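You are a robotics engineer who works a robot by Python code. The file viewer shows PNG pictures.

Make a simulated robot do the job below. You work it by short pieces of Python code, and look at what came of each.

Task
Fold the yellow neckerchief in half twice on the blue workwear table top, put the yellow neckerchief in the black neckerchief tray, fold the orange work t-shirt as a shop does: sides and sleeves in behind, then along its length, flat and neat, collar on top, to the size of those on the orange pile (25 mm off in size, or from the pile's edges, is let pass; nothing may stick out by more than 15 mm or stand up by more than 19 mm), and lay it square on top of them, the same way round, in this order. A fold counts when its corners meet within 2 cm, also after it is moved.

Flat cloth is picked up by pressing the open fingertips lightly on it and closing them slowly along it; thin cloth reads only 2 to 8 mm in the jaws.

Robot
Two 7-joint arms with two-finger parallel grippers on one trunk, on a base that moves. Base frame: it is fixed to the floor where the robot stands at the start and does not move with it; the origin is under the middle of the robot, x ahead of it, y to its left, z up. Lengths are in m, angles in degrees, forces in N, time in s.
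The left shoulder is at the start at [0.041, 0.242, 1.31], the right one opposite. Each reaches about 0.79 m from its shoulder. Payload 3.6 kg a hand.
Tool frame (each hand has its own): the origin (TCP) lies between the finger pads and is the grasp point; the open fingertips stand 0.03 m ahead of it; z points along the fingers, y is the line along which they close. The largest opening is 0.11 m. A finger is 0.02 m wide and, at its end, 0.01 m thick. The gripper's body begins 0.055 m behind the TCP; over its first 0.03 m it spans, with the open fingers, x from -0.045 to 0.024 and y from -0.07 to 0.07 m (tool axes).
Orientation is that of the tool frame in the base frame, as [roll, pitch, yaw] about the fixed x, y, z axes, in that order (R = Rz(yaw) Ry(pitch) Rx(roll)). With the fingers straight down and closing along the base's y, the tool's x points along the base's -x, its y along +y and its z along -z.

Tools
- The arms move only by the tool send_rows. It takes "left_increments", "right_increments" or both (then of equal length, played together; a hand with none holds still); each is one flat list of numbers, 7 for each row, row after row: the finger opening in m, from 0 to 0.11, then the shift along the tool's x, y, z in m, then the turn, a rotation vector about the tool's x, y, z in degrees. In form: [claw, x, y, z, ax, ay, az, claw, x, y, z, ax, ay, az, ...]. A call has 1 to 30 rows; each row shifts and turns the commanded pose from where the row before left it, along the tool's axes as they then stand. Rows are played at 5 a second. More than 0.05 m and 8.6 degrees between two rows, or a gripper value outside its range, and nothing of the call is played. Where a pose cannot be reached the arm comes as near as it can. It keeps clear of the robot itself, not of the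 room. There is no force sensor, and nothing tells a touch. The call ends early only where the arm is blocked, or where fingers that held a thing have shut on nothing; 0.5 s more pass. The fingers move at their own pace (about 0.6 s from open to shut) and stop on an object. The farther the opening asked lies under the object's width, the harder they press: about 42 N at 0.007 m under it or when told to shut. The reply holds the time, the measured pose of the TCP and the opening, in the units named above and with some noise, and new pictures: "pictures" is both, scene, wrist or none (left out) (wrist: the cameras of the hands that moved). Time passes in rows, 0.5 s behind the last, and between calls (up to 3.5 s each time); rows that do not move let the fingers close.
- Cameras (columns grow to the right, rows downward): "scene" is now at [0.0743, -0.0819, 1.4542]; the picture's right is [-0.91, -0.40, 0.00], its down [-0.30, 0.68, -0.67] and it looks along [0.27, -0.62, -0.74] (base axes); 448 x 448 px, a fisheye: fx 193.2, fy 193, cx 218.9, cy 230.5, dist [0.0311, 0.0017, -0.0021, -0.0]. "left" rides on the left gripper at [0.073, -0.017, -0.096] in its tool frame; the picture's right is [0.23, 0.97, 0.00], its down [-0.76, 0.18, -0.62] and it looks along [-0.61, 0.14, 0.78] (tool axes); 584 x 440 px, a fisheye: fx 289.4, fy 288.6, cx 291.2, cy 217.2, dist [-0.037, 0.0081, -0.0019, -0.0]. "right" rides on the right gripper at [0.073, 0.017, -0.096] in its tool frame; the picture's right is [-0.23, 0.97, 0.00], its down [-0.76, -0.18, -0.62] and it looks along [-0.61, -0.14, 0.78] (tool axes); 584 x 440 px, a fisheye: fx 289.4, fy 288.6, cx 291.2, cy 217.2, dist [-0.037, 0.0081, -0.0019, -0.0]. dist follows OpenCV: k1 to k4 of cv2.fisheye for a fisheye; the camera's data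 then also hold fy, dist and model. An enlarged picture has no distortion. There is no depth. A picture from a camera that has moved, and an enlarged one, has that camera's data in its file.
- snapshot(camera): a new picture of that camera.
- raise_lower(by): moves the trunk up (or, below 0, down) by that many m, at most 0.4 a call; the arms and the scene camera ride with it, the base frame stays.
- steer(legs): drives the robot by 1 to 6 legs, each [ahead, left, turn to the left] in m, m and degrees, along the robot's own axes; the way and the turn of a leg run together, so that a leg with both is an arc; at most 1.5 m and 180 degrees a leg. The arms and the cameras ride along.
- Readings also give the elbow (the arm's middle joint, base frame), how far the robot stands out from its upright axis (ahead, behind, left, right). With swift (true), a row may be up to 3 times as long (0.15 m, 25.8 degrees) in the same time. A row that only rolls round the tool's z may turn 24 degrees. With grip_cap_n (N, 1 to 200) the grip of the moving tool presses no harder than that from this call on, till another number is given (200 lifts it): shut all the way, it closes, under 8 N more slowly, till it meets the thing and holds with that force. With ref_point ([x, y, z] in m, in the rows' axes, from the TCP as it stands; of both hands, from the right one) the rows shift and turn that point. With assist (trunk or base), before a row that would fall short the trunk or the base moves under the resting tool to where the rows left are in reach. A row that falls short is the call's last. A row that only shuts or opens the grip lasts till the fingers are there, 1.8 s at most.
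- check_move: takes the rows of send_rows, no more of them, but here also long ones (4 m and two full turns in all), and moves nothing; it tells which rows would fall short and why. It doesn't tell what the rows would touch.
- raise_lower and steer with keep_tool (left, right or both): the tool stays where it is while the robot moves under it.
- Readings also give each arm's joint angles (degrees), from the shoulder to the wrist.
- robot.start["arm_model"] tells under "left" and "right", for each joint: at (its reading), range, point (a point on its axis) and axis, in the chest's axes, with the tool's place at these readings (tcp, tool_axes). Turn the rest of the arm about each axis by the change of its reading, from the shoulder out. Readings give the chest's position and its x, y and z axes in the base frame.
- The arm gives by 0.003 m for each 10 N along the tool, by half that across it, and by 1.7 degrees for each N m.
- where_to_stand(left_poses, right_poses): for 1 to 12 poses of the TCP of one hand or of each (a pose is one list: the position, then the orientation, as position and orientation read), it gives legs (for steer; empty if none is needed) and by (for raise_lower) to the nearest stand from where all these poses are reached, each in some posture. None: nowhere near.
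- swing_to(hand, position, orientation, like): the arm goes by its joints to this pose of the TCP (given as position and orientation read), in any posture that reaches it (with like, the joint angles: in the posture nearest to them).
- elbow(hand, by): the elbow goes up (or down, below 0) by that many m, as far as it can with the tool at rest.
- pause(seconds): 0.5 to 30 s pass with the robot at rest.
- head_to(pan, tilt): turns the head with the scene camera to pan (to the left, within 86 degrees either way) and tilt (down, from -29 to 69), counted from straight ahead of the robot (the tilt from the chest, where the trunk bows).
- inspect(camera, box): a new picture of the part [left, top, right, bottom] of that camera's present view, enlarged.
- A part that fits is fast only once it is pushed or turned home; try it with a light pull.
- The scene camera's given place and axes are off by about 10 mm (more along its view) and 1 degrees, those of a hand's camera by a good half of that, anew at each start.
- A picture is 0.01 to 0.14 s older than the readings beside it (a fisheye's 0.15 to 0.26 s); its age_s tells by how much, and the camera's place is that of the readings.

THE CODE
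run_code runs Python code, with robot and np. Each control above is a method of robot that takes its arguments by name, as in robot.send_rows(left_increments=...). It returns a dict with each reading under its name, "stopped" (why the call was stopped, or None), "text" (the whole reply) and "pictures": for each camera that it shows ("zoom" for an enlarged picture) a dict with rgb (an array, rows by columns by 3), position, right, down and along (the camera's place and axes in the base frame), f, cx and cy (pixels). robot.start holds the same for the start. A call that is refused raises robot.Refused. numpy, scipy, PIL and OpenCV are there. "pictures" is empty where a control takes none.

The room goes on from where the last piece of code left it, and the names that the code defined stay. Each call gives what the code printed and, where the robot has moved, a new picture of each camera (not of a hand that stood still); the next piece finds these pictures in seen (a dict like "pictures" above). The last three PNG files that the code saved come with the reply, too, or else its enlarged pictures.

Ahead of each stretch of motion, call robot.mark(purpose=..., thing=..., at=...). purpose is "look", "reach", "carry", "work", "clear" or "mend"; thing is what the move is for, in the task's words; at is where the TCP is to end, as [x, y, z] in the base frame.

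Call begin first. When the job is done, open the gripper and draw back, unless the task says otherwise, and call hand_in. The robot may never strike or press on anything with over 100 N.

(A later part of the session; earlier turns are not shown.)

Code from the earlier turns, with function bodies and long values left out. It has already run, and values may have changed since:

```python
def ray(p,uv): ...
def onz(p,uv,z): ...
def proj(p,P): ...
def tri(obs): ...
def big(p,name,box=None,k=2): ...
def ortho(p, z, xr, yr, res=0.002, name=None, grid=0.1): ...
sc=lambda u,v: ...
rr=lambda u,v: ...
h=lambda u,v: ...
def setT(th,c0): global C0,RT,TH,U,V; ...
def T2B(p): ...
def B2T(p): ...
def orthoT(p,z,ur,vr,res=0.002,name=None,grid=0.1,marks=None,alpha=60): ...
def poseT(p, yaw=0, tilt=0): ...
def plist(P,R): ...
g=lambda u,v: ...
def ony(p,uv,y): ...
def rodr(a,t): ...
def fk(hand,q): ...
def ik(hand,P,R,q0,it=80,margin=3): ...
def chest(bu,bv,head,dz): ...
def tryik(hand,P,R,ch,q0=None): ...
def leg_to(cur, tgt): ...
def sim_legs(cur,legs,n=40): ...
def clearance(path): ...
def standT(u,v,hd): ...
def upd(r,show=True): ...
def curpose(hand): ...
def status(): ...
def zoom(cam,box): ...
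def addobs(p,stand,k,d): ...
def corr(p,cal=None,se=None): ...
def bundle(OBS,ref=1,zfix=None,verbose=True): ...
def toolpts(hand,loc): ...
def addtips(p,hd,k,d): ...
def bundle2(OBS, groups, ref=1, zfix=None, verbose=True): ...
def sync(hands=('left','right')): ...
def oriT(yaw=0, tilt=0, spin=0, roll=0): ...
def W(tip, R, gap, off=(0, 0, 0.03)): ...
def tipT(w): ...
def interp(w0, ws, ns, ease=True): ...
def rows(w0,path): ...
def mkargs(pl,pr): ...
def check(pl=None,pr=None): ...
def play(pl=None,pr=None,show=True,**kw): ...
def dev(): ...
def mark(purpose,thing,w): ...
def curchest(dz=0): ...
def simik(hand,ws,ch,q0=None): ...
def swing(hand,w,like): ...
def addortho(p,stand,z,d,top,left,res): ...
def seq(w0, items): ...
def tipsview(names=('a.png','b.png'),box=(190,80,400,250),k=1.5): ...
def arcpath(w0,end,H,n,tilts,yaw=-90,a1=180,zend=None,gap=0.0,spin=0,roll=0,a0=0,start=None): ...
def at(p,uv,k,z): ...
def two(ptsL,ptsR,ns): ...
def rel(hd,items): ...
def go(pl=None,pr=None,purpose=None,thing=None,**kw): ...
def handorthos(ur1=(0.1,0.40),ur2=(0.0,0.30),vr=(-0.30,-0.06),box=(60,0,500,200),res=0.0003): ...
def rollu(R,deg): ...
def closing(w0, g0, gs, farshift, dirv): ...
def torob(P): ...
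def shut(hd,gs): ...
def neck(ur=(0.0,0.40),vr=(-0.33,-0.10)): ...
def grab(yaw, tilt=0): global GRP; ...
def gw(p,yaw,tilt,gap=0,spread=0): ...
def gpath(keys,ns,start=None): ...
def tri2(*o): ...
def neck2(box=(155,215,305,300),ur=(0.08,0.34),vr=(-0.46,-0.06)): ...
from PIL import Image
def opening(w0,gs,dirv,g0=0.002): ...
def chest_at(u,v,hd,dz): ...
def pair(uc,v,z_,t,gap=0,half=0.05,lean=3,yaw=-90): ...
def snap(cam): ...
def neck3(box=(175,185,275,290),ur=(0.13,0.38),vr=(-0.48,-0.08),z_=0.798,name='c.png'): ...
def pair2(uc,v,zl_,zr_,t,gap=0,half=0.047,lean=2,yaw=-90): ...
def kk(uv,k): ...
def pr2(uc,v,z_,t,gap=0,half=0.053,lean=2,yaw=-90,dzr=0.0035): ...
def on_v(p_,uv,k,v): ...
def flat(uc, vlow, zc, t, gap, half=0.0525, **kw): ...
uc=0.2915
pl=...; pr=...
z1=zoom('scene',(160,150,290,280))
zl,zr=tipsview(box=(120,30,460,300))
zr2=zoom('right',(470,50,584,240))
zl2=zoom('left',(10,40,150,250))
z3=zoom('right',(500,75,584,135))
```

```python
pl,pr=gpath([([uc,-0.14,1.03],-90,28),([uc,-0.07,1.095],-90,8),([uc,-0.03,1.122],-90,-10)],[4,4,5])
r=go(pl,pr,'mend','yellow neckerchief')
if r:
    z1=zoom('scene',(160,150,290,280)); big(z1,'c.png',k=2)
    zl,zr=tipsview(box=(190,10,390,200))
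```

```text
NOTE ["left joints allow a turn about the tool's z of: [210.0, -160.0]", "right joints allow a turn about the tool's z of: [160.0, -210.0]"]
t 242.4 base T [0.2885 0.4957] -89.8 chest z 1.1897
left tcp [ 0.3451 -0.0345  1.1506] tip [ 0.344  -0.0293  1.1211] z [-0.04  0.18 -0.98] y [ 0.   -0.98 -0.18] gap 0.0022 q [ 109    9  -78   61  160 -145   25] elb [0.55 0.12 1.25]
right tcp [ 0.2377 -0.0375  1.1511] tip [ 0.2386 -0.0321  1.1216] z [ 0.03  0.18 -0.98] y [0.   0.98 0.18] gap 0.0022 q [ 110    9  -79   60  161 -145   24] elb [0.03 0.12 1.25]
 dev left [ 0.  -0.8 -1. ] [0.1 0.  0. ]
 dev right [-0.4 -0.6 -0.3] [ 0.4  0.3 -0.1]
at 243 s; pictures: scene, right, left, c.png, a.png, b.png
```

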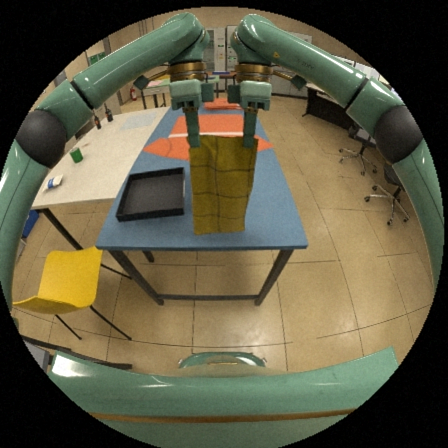

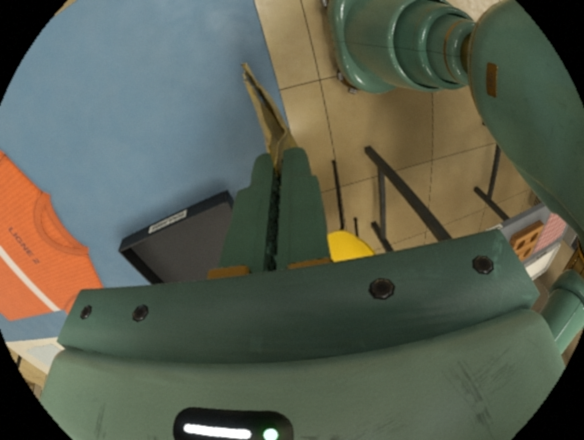

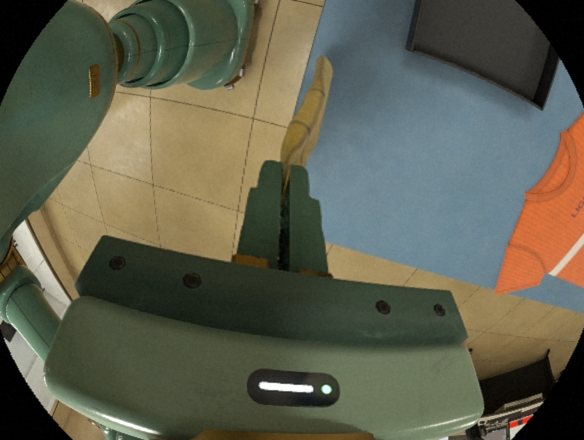

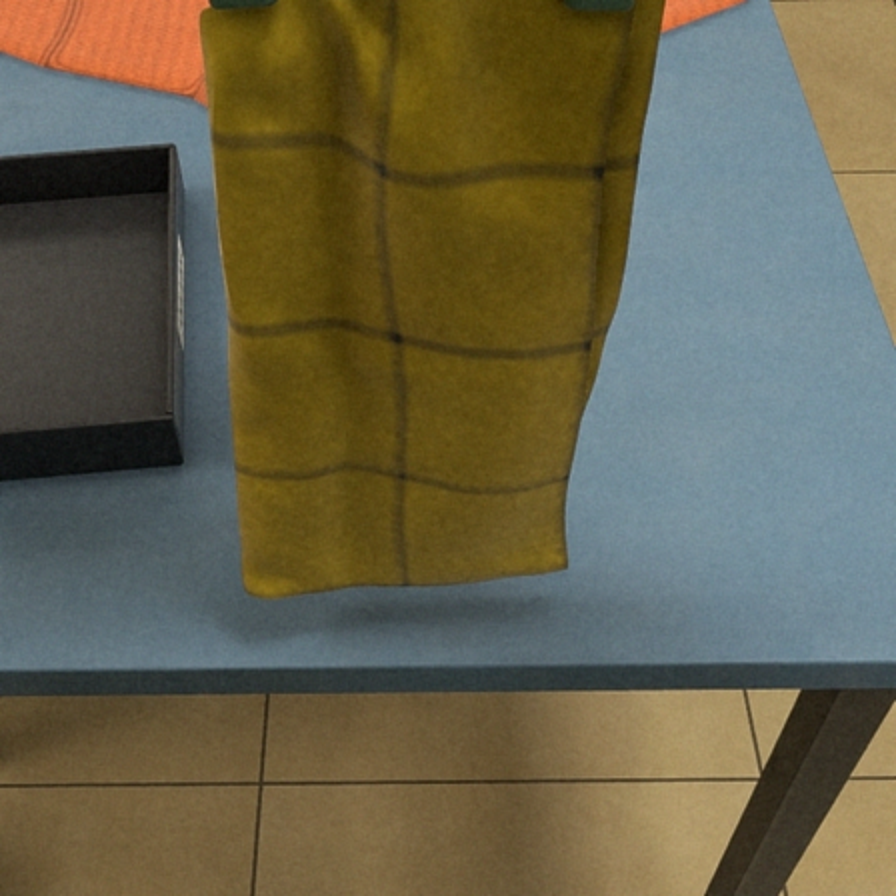

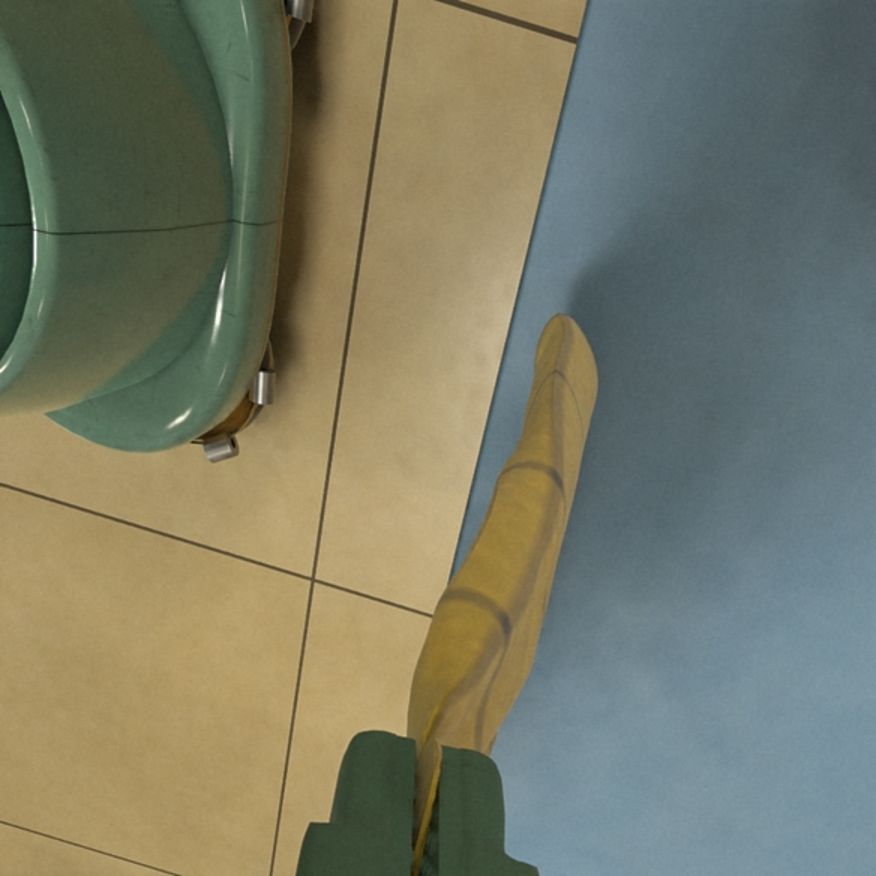

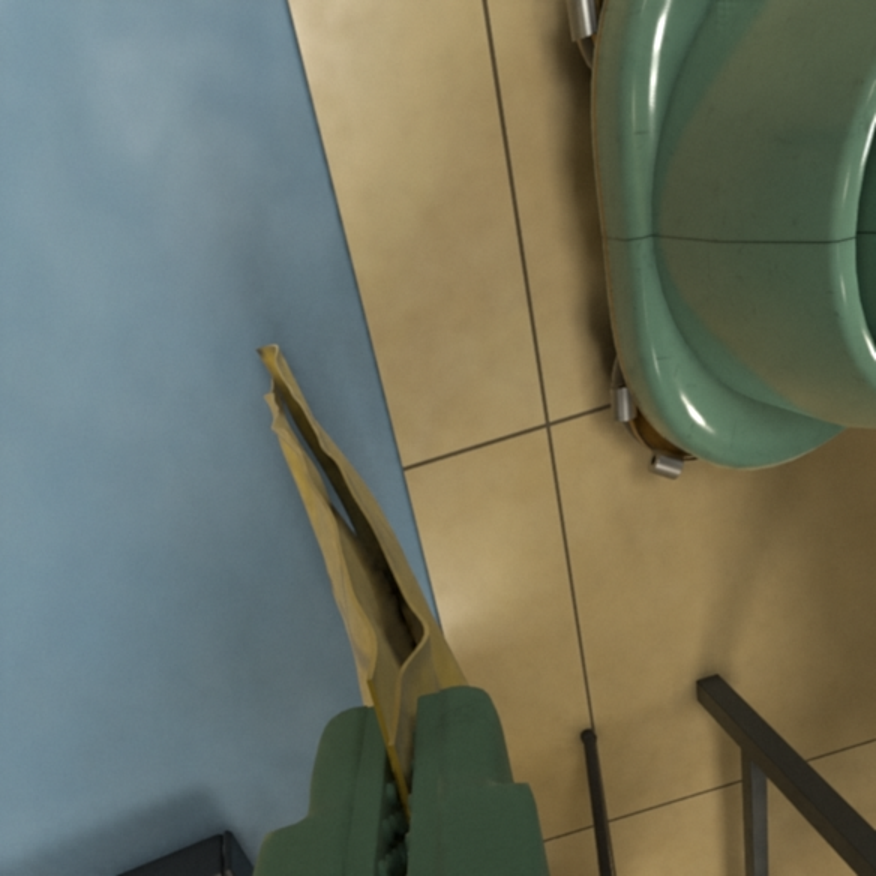

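```python
pl,pr=gpath([([uc,-0.03,1.104],-90,-10),([uc,-0.065,1.082],-90,-8),([uc,-0.125,1.035],-90,5),([uc,-0.19,0.96],-90,30)],[2,3,4,7])
r=go(pl,pr,'work','yellow neckerchief')
if r:
    z1=zoom('scene',(160,150,290,280)); orthoT([corr(z1)],0.798,(0.18,0.42),(-0.26,0.0),0.0003,'c.png',grid=0.05)
    zr2=zoom('right',(340,20,560,160)); zl2=zoom('left',(30,20,230,250))
    big(zr2,'b.png',k=1.5); big(zl2,'a.png',k=1.5)
```

```text
NOTE ["left joints allow a turn about the tool's z of: [160.0, -210.0]", "right joints allow a turn about the tool's z of: [210.0, -160.0]"]
t 246.5 base T [0.2885 0.4957] -89.8 chest z 1.1898
left tcp [ 0.3452 -0.1747  0.9843] tip [ 0.3443 -0.1897  0.9583] z [-0.03 -0.5  -0.87] y [-0.   -0.87  0.5 ] gap 0.0022 q [ 83   9 -69  65  74 -94 -11] elb [0.56 0.12 1.11]
right tcp [ 0.2373 -0.1769  0.9865] tip [ 0.2383 -0.1919  0.9605] z [ 0.03 -0.5  -0.87] y [-0.    0.87 -0.5 ] gap 0.0022 q [ 83   9 -70  64  75 -94 -11] elb [0.03 0.12 1.12]
 dev left [ 0.3 -0.8 -0.7] [ 0.  -0.2  0.1]
 dev right [-0.7 -0.7 -0.4] [0.1 0.2 0.1]
at 247 s; pictures: scene, right, left, c.png, b.png, a.png
```

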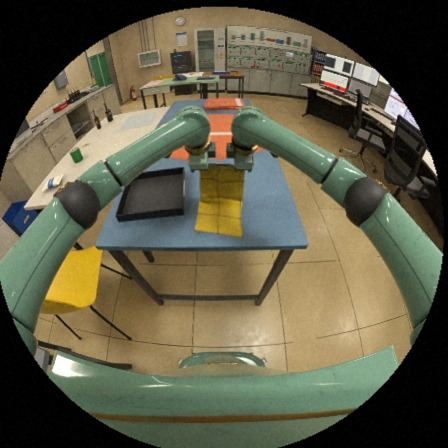

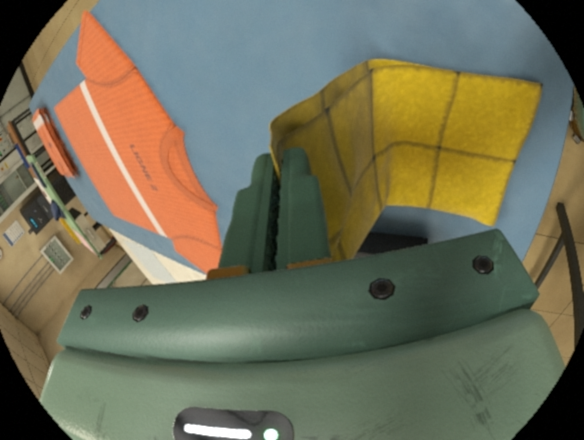

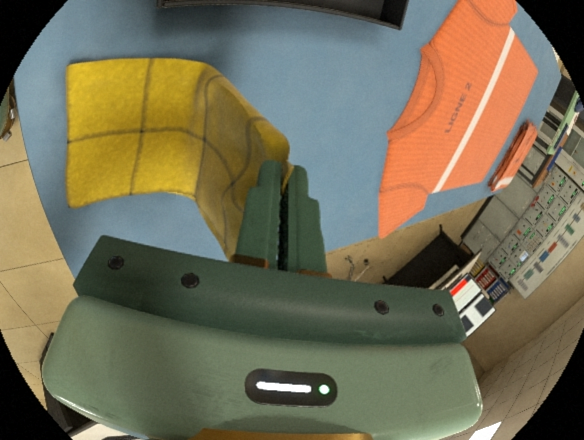

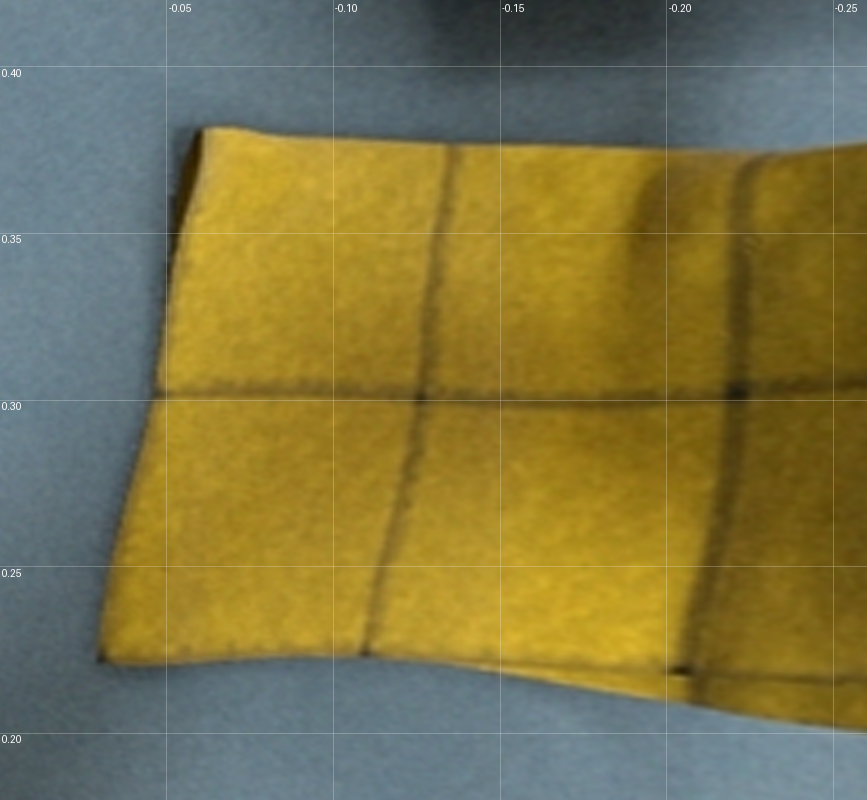

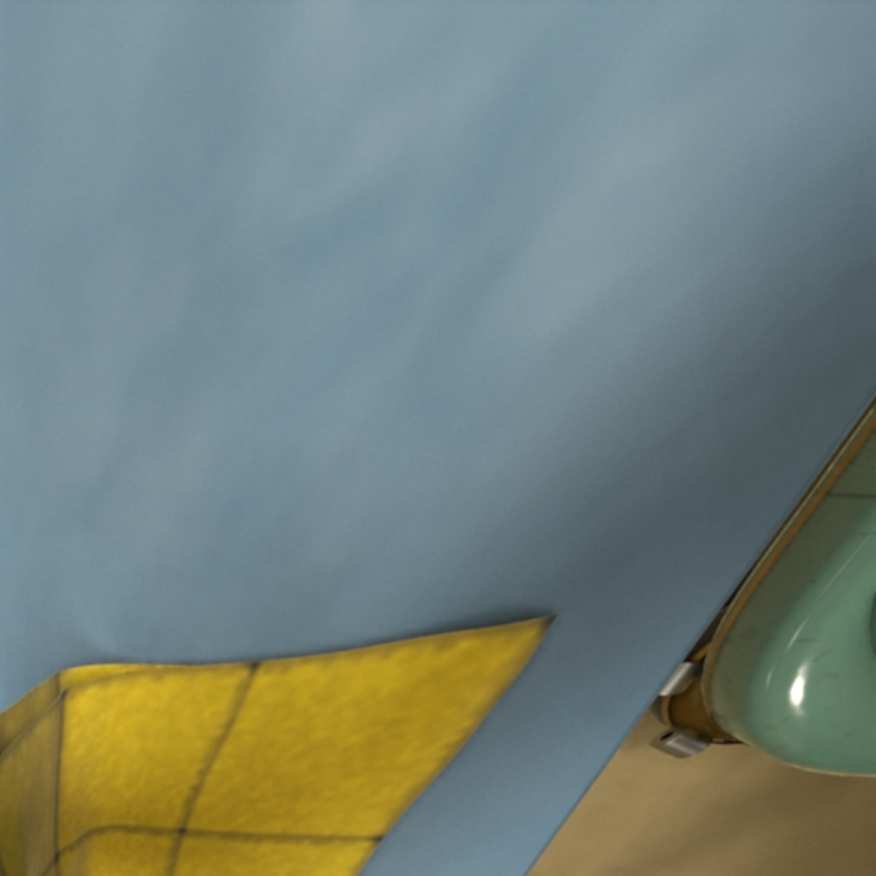

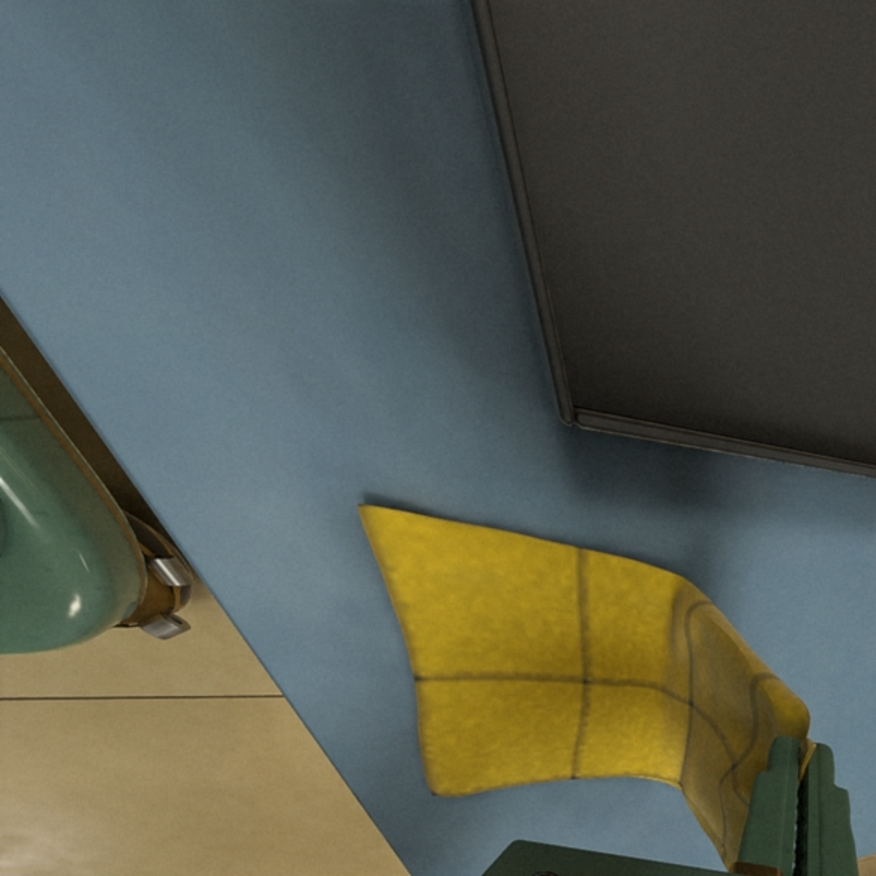

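```python
pl,pr=gpath([([0.292,-0.178,0.93],-91,36),([0.294,-0.128,0.898],-95,40),([0.2968,-0.078,0.842],-99,42)],[3,4,5])
r=go(pl,pr,'work','yellow neckerchief')
if r:
    z1=zoom('scene',(170,170,280,280)); big(z1,'c.png',k=2)
    zl,zr=tipsview(box=(150,20,450,280))
```

```text
NOTE ["left joints allow a turn about the tool's z of: [220.0, -200.0]", "right joints allow a turn about the tool's z of: [190.0, -230.0]"]
t 249.5 base T [0.2885 0.4957] -89.8 chest z 1.19
left tcp [ 0.3533 -0.0657  0.8621] tip [ 0.3491 -0.0853  0.8397] z [-0.14 -0.65 -0.75] y [-0.12 -0.74  0.67] gap 0.0022 q [ 64  26 -80  98  44 -81   1] elb [0.64 0.18 1.03]
right tcp [ 0.2464 -0.0502  0.8652] tip [ 0.2443 -0.0702  0.8429] z [-0.07 -0.67 -0.74] y [ 0.12  0.73 -0.67] gap 0.0022 q [  64   17  -82   96   48 -103   28] elb [-0.01  0.17  1.02]
 dev left [ 0.3 -0.  -1.1] [ 0.2 -0.  -0.1]
 dev right [-0.5  0.5 -0.2] [-0.1 -0.1 -0.1]
at 250 s; pictures: scene, right, left, c.png, a.png, b.png
```

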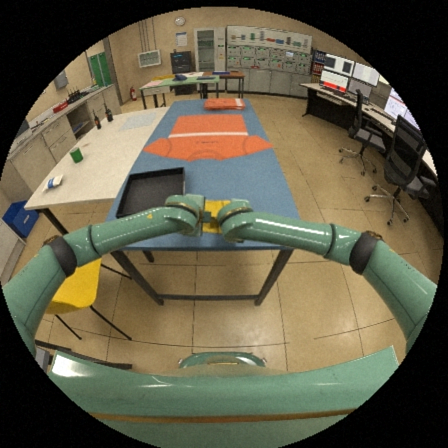

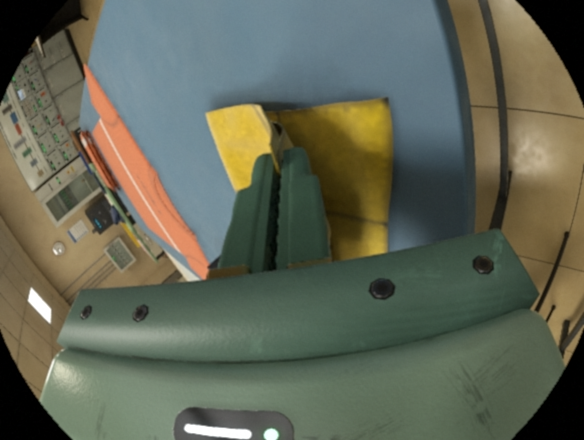

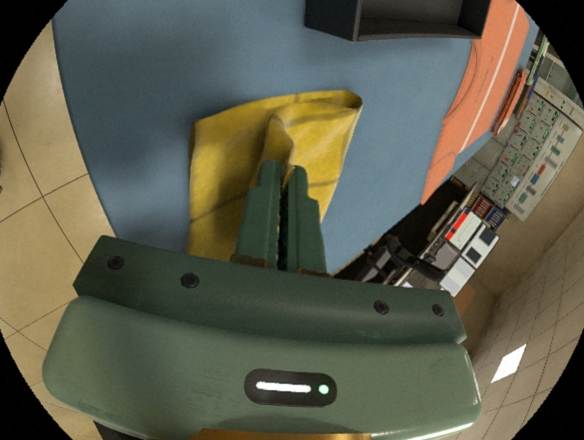

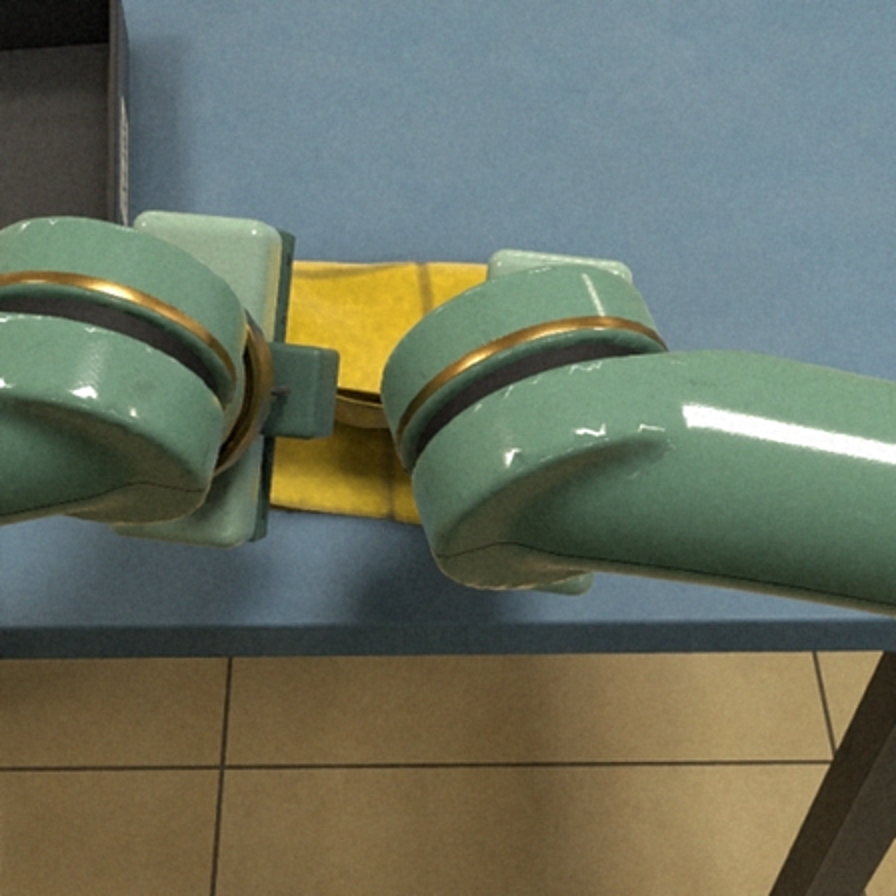

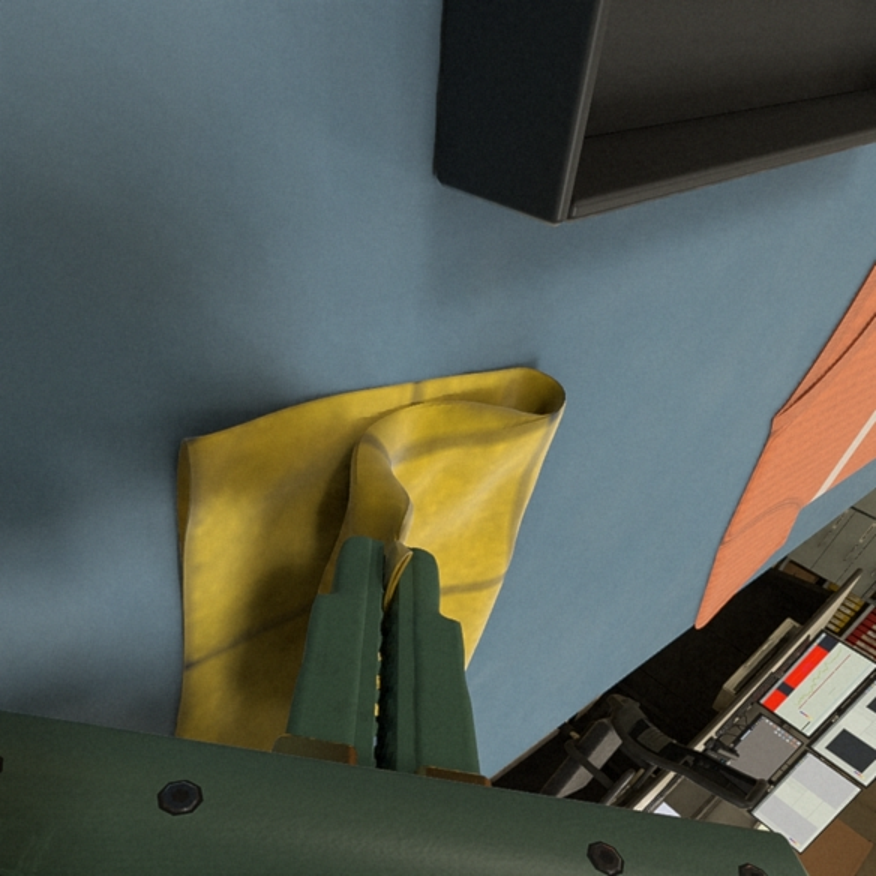

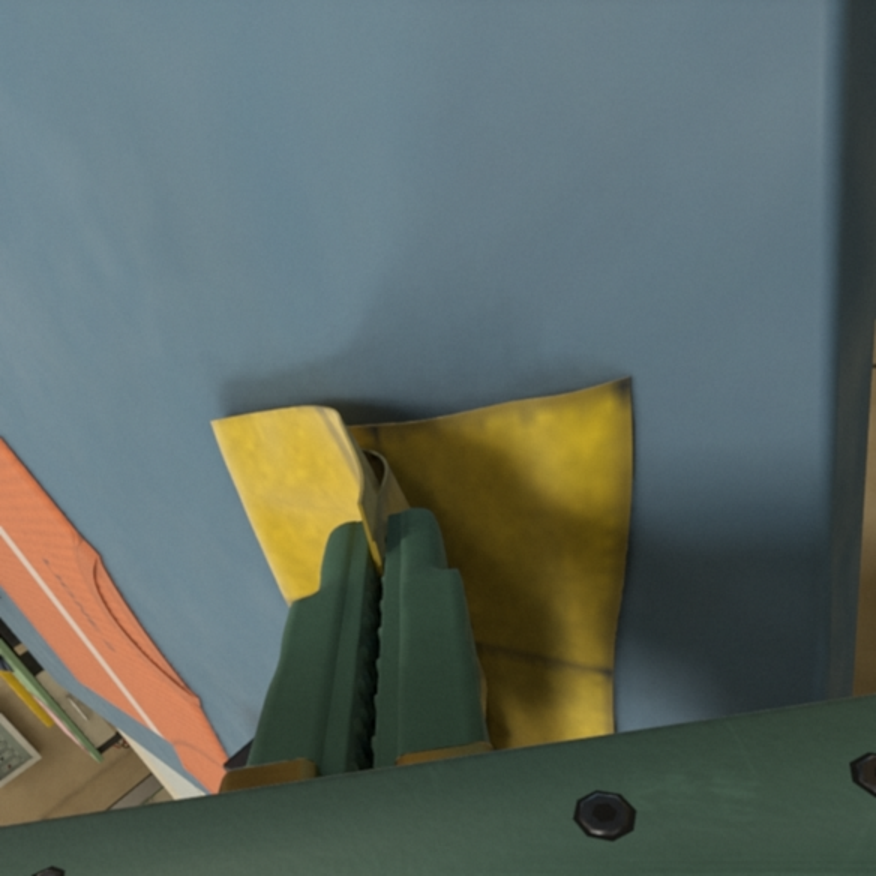

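```python
print('R corner',at(zr,(631,378),1.5,0.803).round(4),at(zr,(631,378),1.5,0.801).round(4),'quarter',at(zr,(613,672),1.5,0.802).round(4))
print('L end',at(zl,(184,437),1.5,0.801).round(4),'quarter',at(zl,(185,667),1.5,0.799).round(4))
z3=zoom('right',(340,70,420,150)); big(z3,'b.png',k=1.5)
Image.new('RGB',(8,8)).save('a.png');Image.new('RGB',(8,8)).save('c.png')
```

```text
R corner [ 0.2241 -0.028   0.803 ] [ 0.2247 -0.0291  0.801 ] quarter [ 0.303  -0.0454  0.802 ]
L end [ 0.3772 -0.0551  0.801 ] quarter [ 0.3027 -0.0449  0.799 ]
at 250 s; pictures: b.png, a.png, c.png
```

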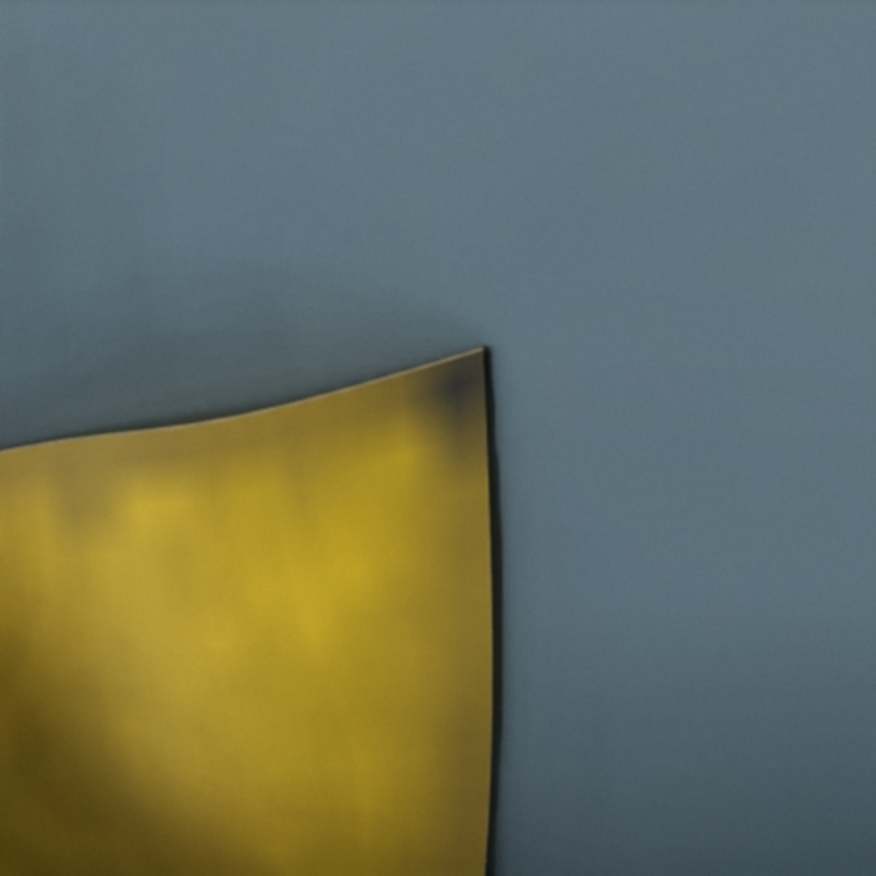

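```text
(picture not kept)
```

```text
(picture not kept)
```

```python
yw=-98
pl,pr=gpath([([0.297,-0.0606,0.8115],yw,42)],[4])
def openup(w0,gs,g0=0.002):
    # the lower finger stays where it is
    y_=w0[1][:,1]; y_=y_*np.sign(y_[2])
    return [(w0[0]+y_*(g_-g0)/2,w0[1],g_) for g_ in gs]
pl+=openup(pl[-1],[0.012,0.02]); pr+=openup(pr[-1],[0.012,0.02])
bk=np.array([-np.cos(np.radians(yw)),-np.sin(np.radians(yw)),0])
it=[(bk*d+np.array([0,0,dz]),0.02) for d,dz in [(0.004,0.0),(0.011,0.001),(0.02,0.003),(0.032,0.008),(0.048,0.02),(0.06,0.035)]]
pl+=seq(pl[-1],it); pr+=seq(pr[-1],it)
r=go(pl,pr,'work','yellow neckerchief')
if r:
    z1=zoom('scene',(170,170,280,280)); big(z1,'c.png',k=2)
    zl,zr=tipsview(box=(150,20,450,280))
```

```text
NOTE ["left joints allow a turn about the tool's z of: [230.0, -190.0]", "right joints allow a turn about the tool's z of: [170.0, -250.0]"]
t 252.4 base T [0.2885 0.4957] -89.8 chest z 1.1893
left tcp [0.3603 0.0049 0.8734] tip [ 0.3565 -0.0148  0.8511] z [-0.13 -0.66 -0.74] y [-0.1  -0.74  0.67] gap 0.0197 q [ 59  30 -80 115  44 -95  12] elb [0.67 0.2  1.01]
right tcp [0.2527 0.0189 0.8753] tip [ 0.251  -0.0011  0.8529] z [-0.06 -0.66 -0.75] y [ 0.11  0.74 -0.67] gap 0.0197 q [  58   18  -81  110   51 -120   39] elb [-0.02  0.19  0.99]
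 dev left [-0.  -0.7 -0.3] [0.  0.1 0.1]
 dev right [-1.3  0.4 -0.7] [ 0.2 -0.1 -0.2]
at 252 s; pictures: scene, right, left, c.png, a.png, b.png
```

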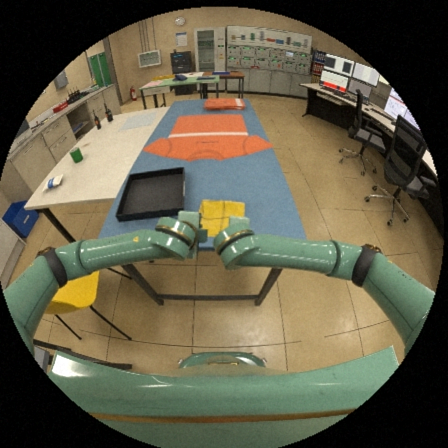

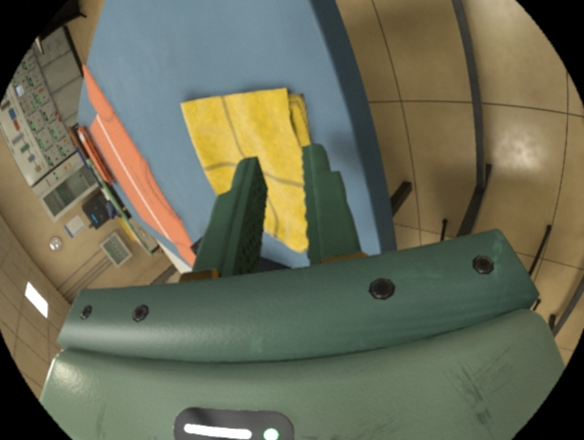

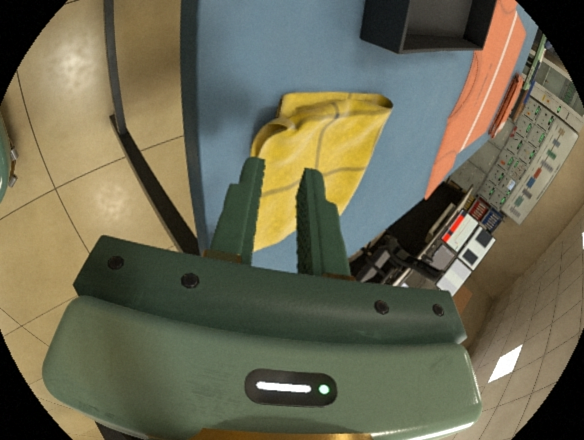

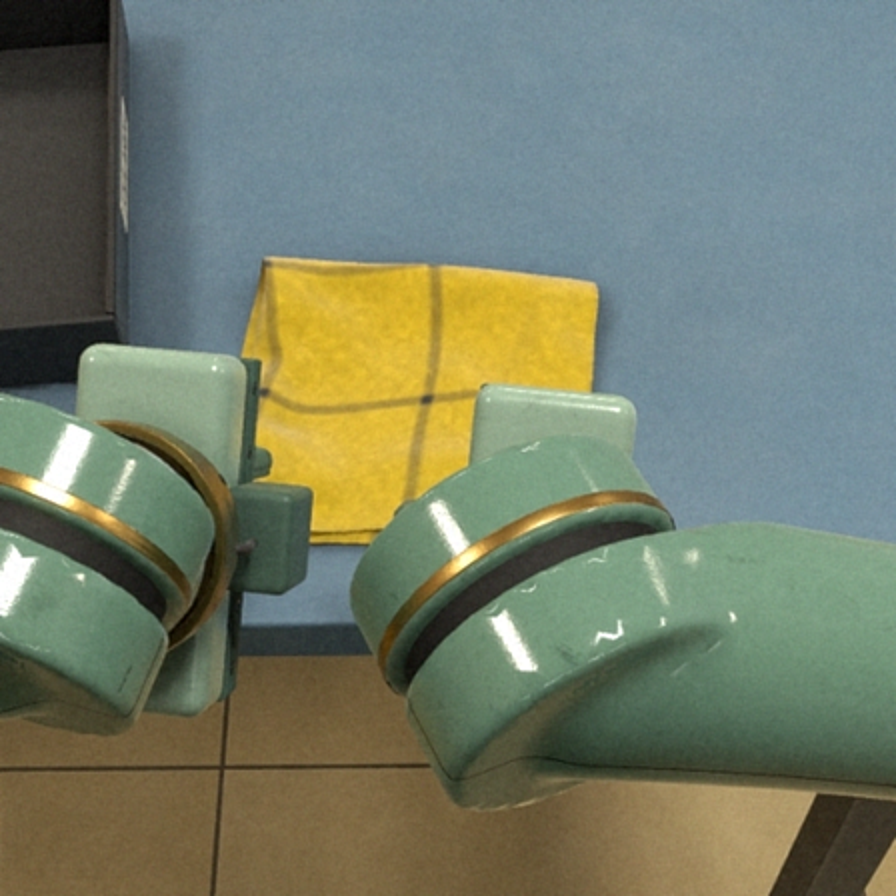

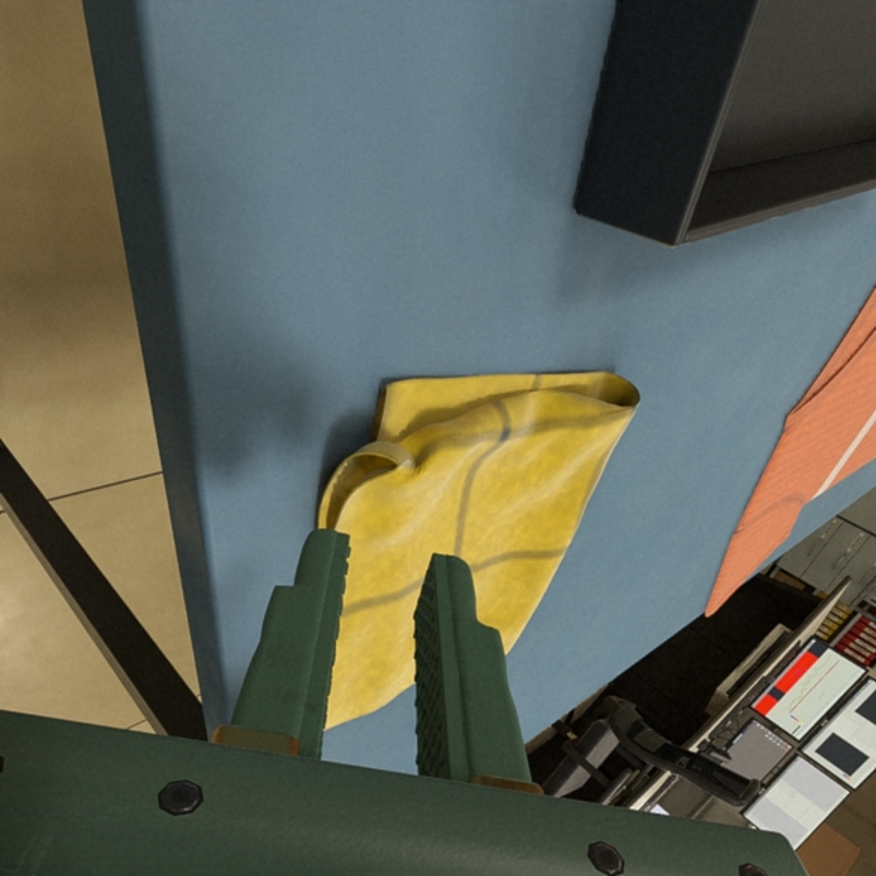

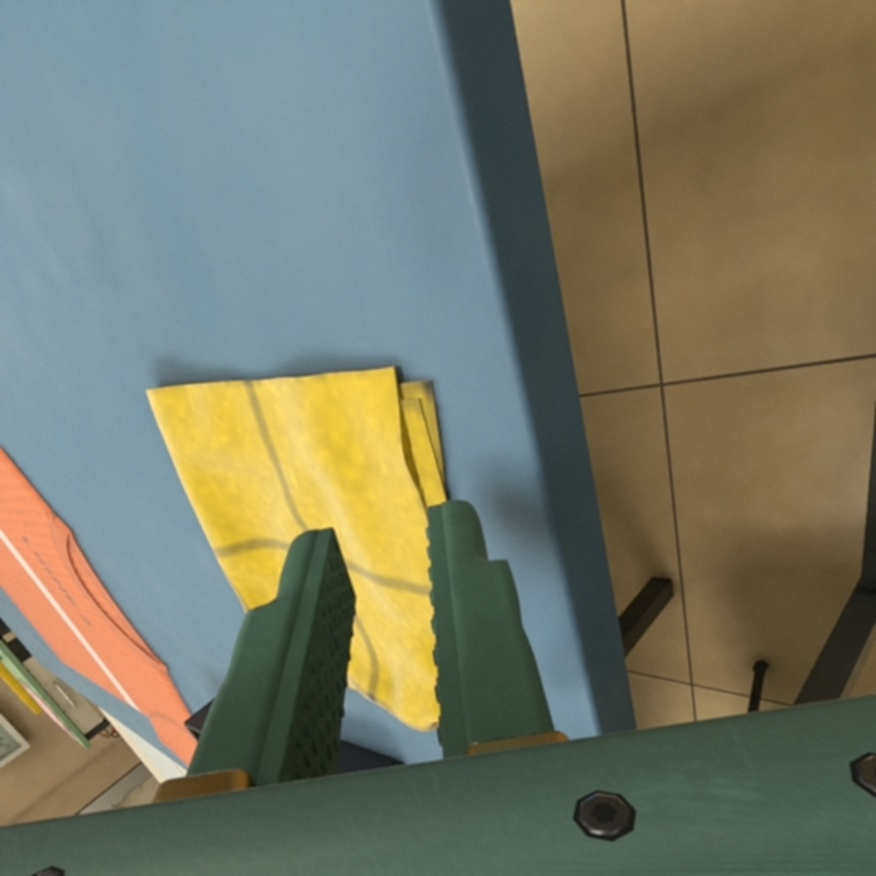

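```python
z3=zoom('right',(262,62,332,132)); big(z3,'b.png',k=1.5)
z4=zoom('left',(235,70,325,160)); big(z4,'a.png',k=1.5)
for nm,uv,z_ in [('4',(394,367),0.806),('4',(394,367),0.809),('3',(420,398),0.803),('2',(432,380),0.802)]: print(nm,z_,at(zr,uv,1.5,z_).round(4))
print('bottom crease end',at(zl,(386,383),1.5,0.801).round(4))
for z_ in (0.805,0.81,0.815,0.82): print(z_,at(zl,(375,445),1.5,z_).round(4),at(zl,(412,460),1.5,z_).round(4))
Image.new('RGB',(8,8)).save('c.png')
```

```text
4 0.806 [ 0.2209 -0.0288  0.806 ]
4 0.809 [ 0.2203 -0.0255  0.809 ]
3 0.803 [ 0.2307 -0.0258  0.803 ]
2 0.802 [ 0.2269 -0.0204  0.802 ]
bottom crease end [ 0.3815 -0.0538  0.801 ]
0.805 [ 0.3646 -0.0486  0.805 ] [ 0.3553 -0.066   0.805 ]
0.81 [ 0.3679 -0.0442  0.81  ] [ 0.359  -0.0609  0.81  ]
0.815 [ 0.3713 -0.0398  0.815 ] [ 0.3627 -0.0559  0.815 ]
0.82 [ 0.3746 -0.0354  0.82  ] [ 0.3664 -0.0508  0.82  ]
at 252 s; pictures: b.png, a.png, c.png
```

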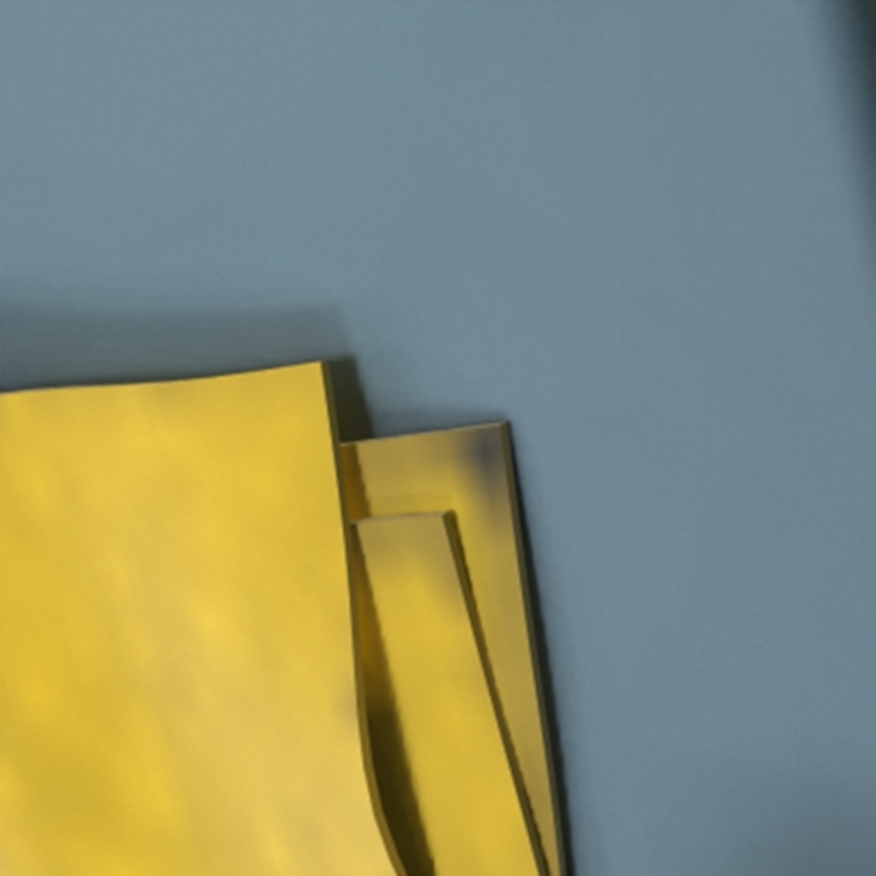

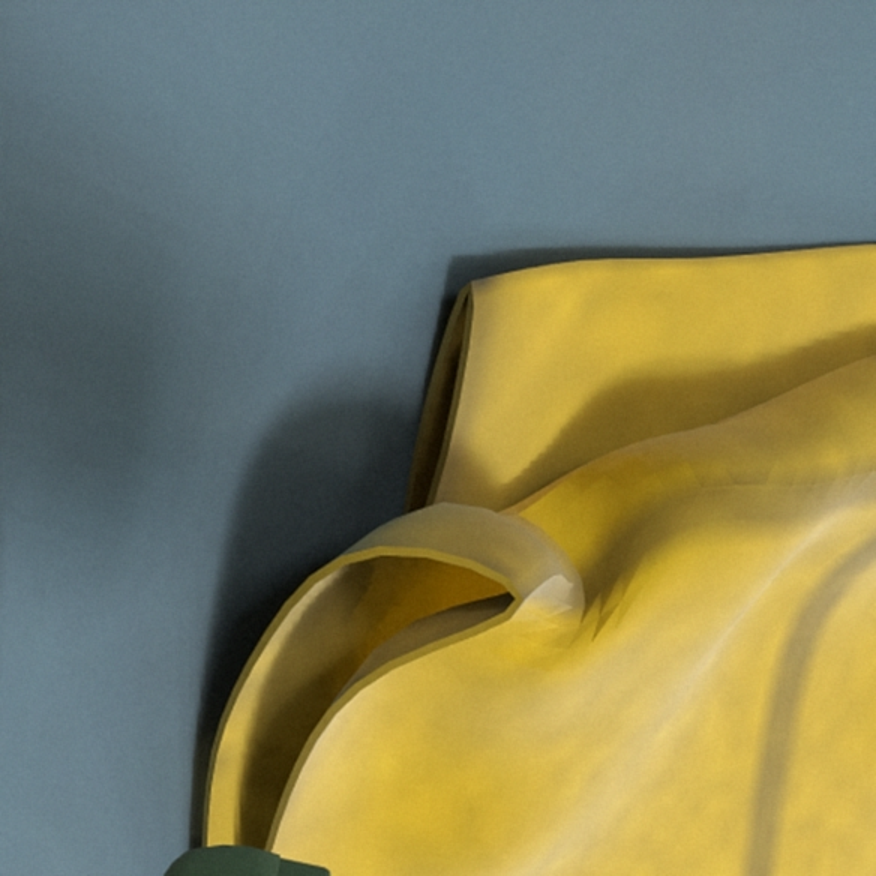

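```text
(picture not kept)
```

```python
RL=oriT(-96,3,-90,-2); RR=oriT(-96,3,90,3)
L=[W((0.345,-0.04,0.855),oriT(-97,20,-90,-2),0.008),W((0.338,-0.056,0.826),RL,0.0),W((0.341,-0.056,0.812),RL,0.0),W((0.358,-0.058,0.8035),RL,0.0),W((0.366,-0.059,0.7995),RL,0.0),W((0.366,-0.059,0.7995),RL,0.0)]
R_=[W((0.243,-0.035,0.85),oriT(-97,20,90,3),0.008),W((0.243,-0.058,0.815),RR,0.0),W((0.243,-0.058,0.804),RR,0.0),W((0.243,-0.058,0.804),RR,0.0),W((0.243,-0.058,0.804),RR,0.0),W((0.243,-0.058,0.804),RR,0.0)]
pl,pr=two(L,R_,[4,4,2,4,2,1])
r=go(pl,pr,'work','yellow neckerchief')
if r: zl,zr=tipsview(box=(200,70,380,230))
```

```text
NOTE ["left joints allow a turn about the tool's z of: [150.0, -180.0]", "right joints allow a turn about the tool's z of: [170.0, -170.0]"]
t 255.9 base T [0.2885 0.4957] -89.8 chest z 1.1894
left tcp [ 0.3671 -0.0574  0.8288] tip [ 0.3659 -0.0587  0.7989] z [-0.04 -0.05 -1.  ] y [-0.1  -0.99  0.05] gap 0.0 q [  69   14  -72   69   91 -102  -13] elb [0.58 0.15 1.04]
right tcp [ 0.2413 -0.0559  0.8343] tip [ 0.2427 -0.0576  0.8044] z [ 0.05 -0.06 -1.  ] y [ 0.11  0.99 -0.05] gap 0.0 q [  66   10  -66   68   87 -107    1] elb [0.02 0.15 1.03]
 dev left [-0.1  0.3 -0.6] [ 0.2 -0.1 -0. ]
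 dev right [-0.3  0.4  0.4] [ 0.1 -0.1 -0.1]
at 256 s; pictures: scene, right, left, a.png, b.png
```

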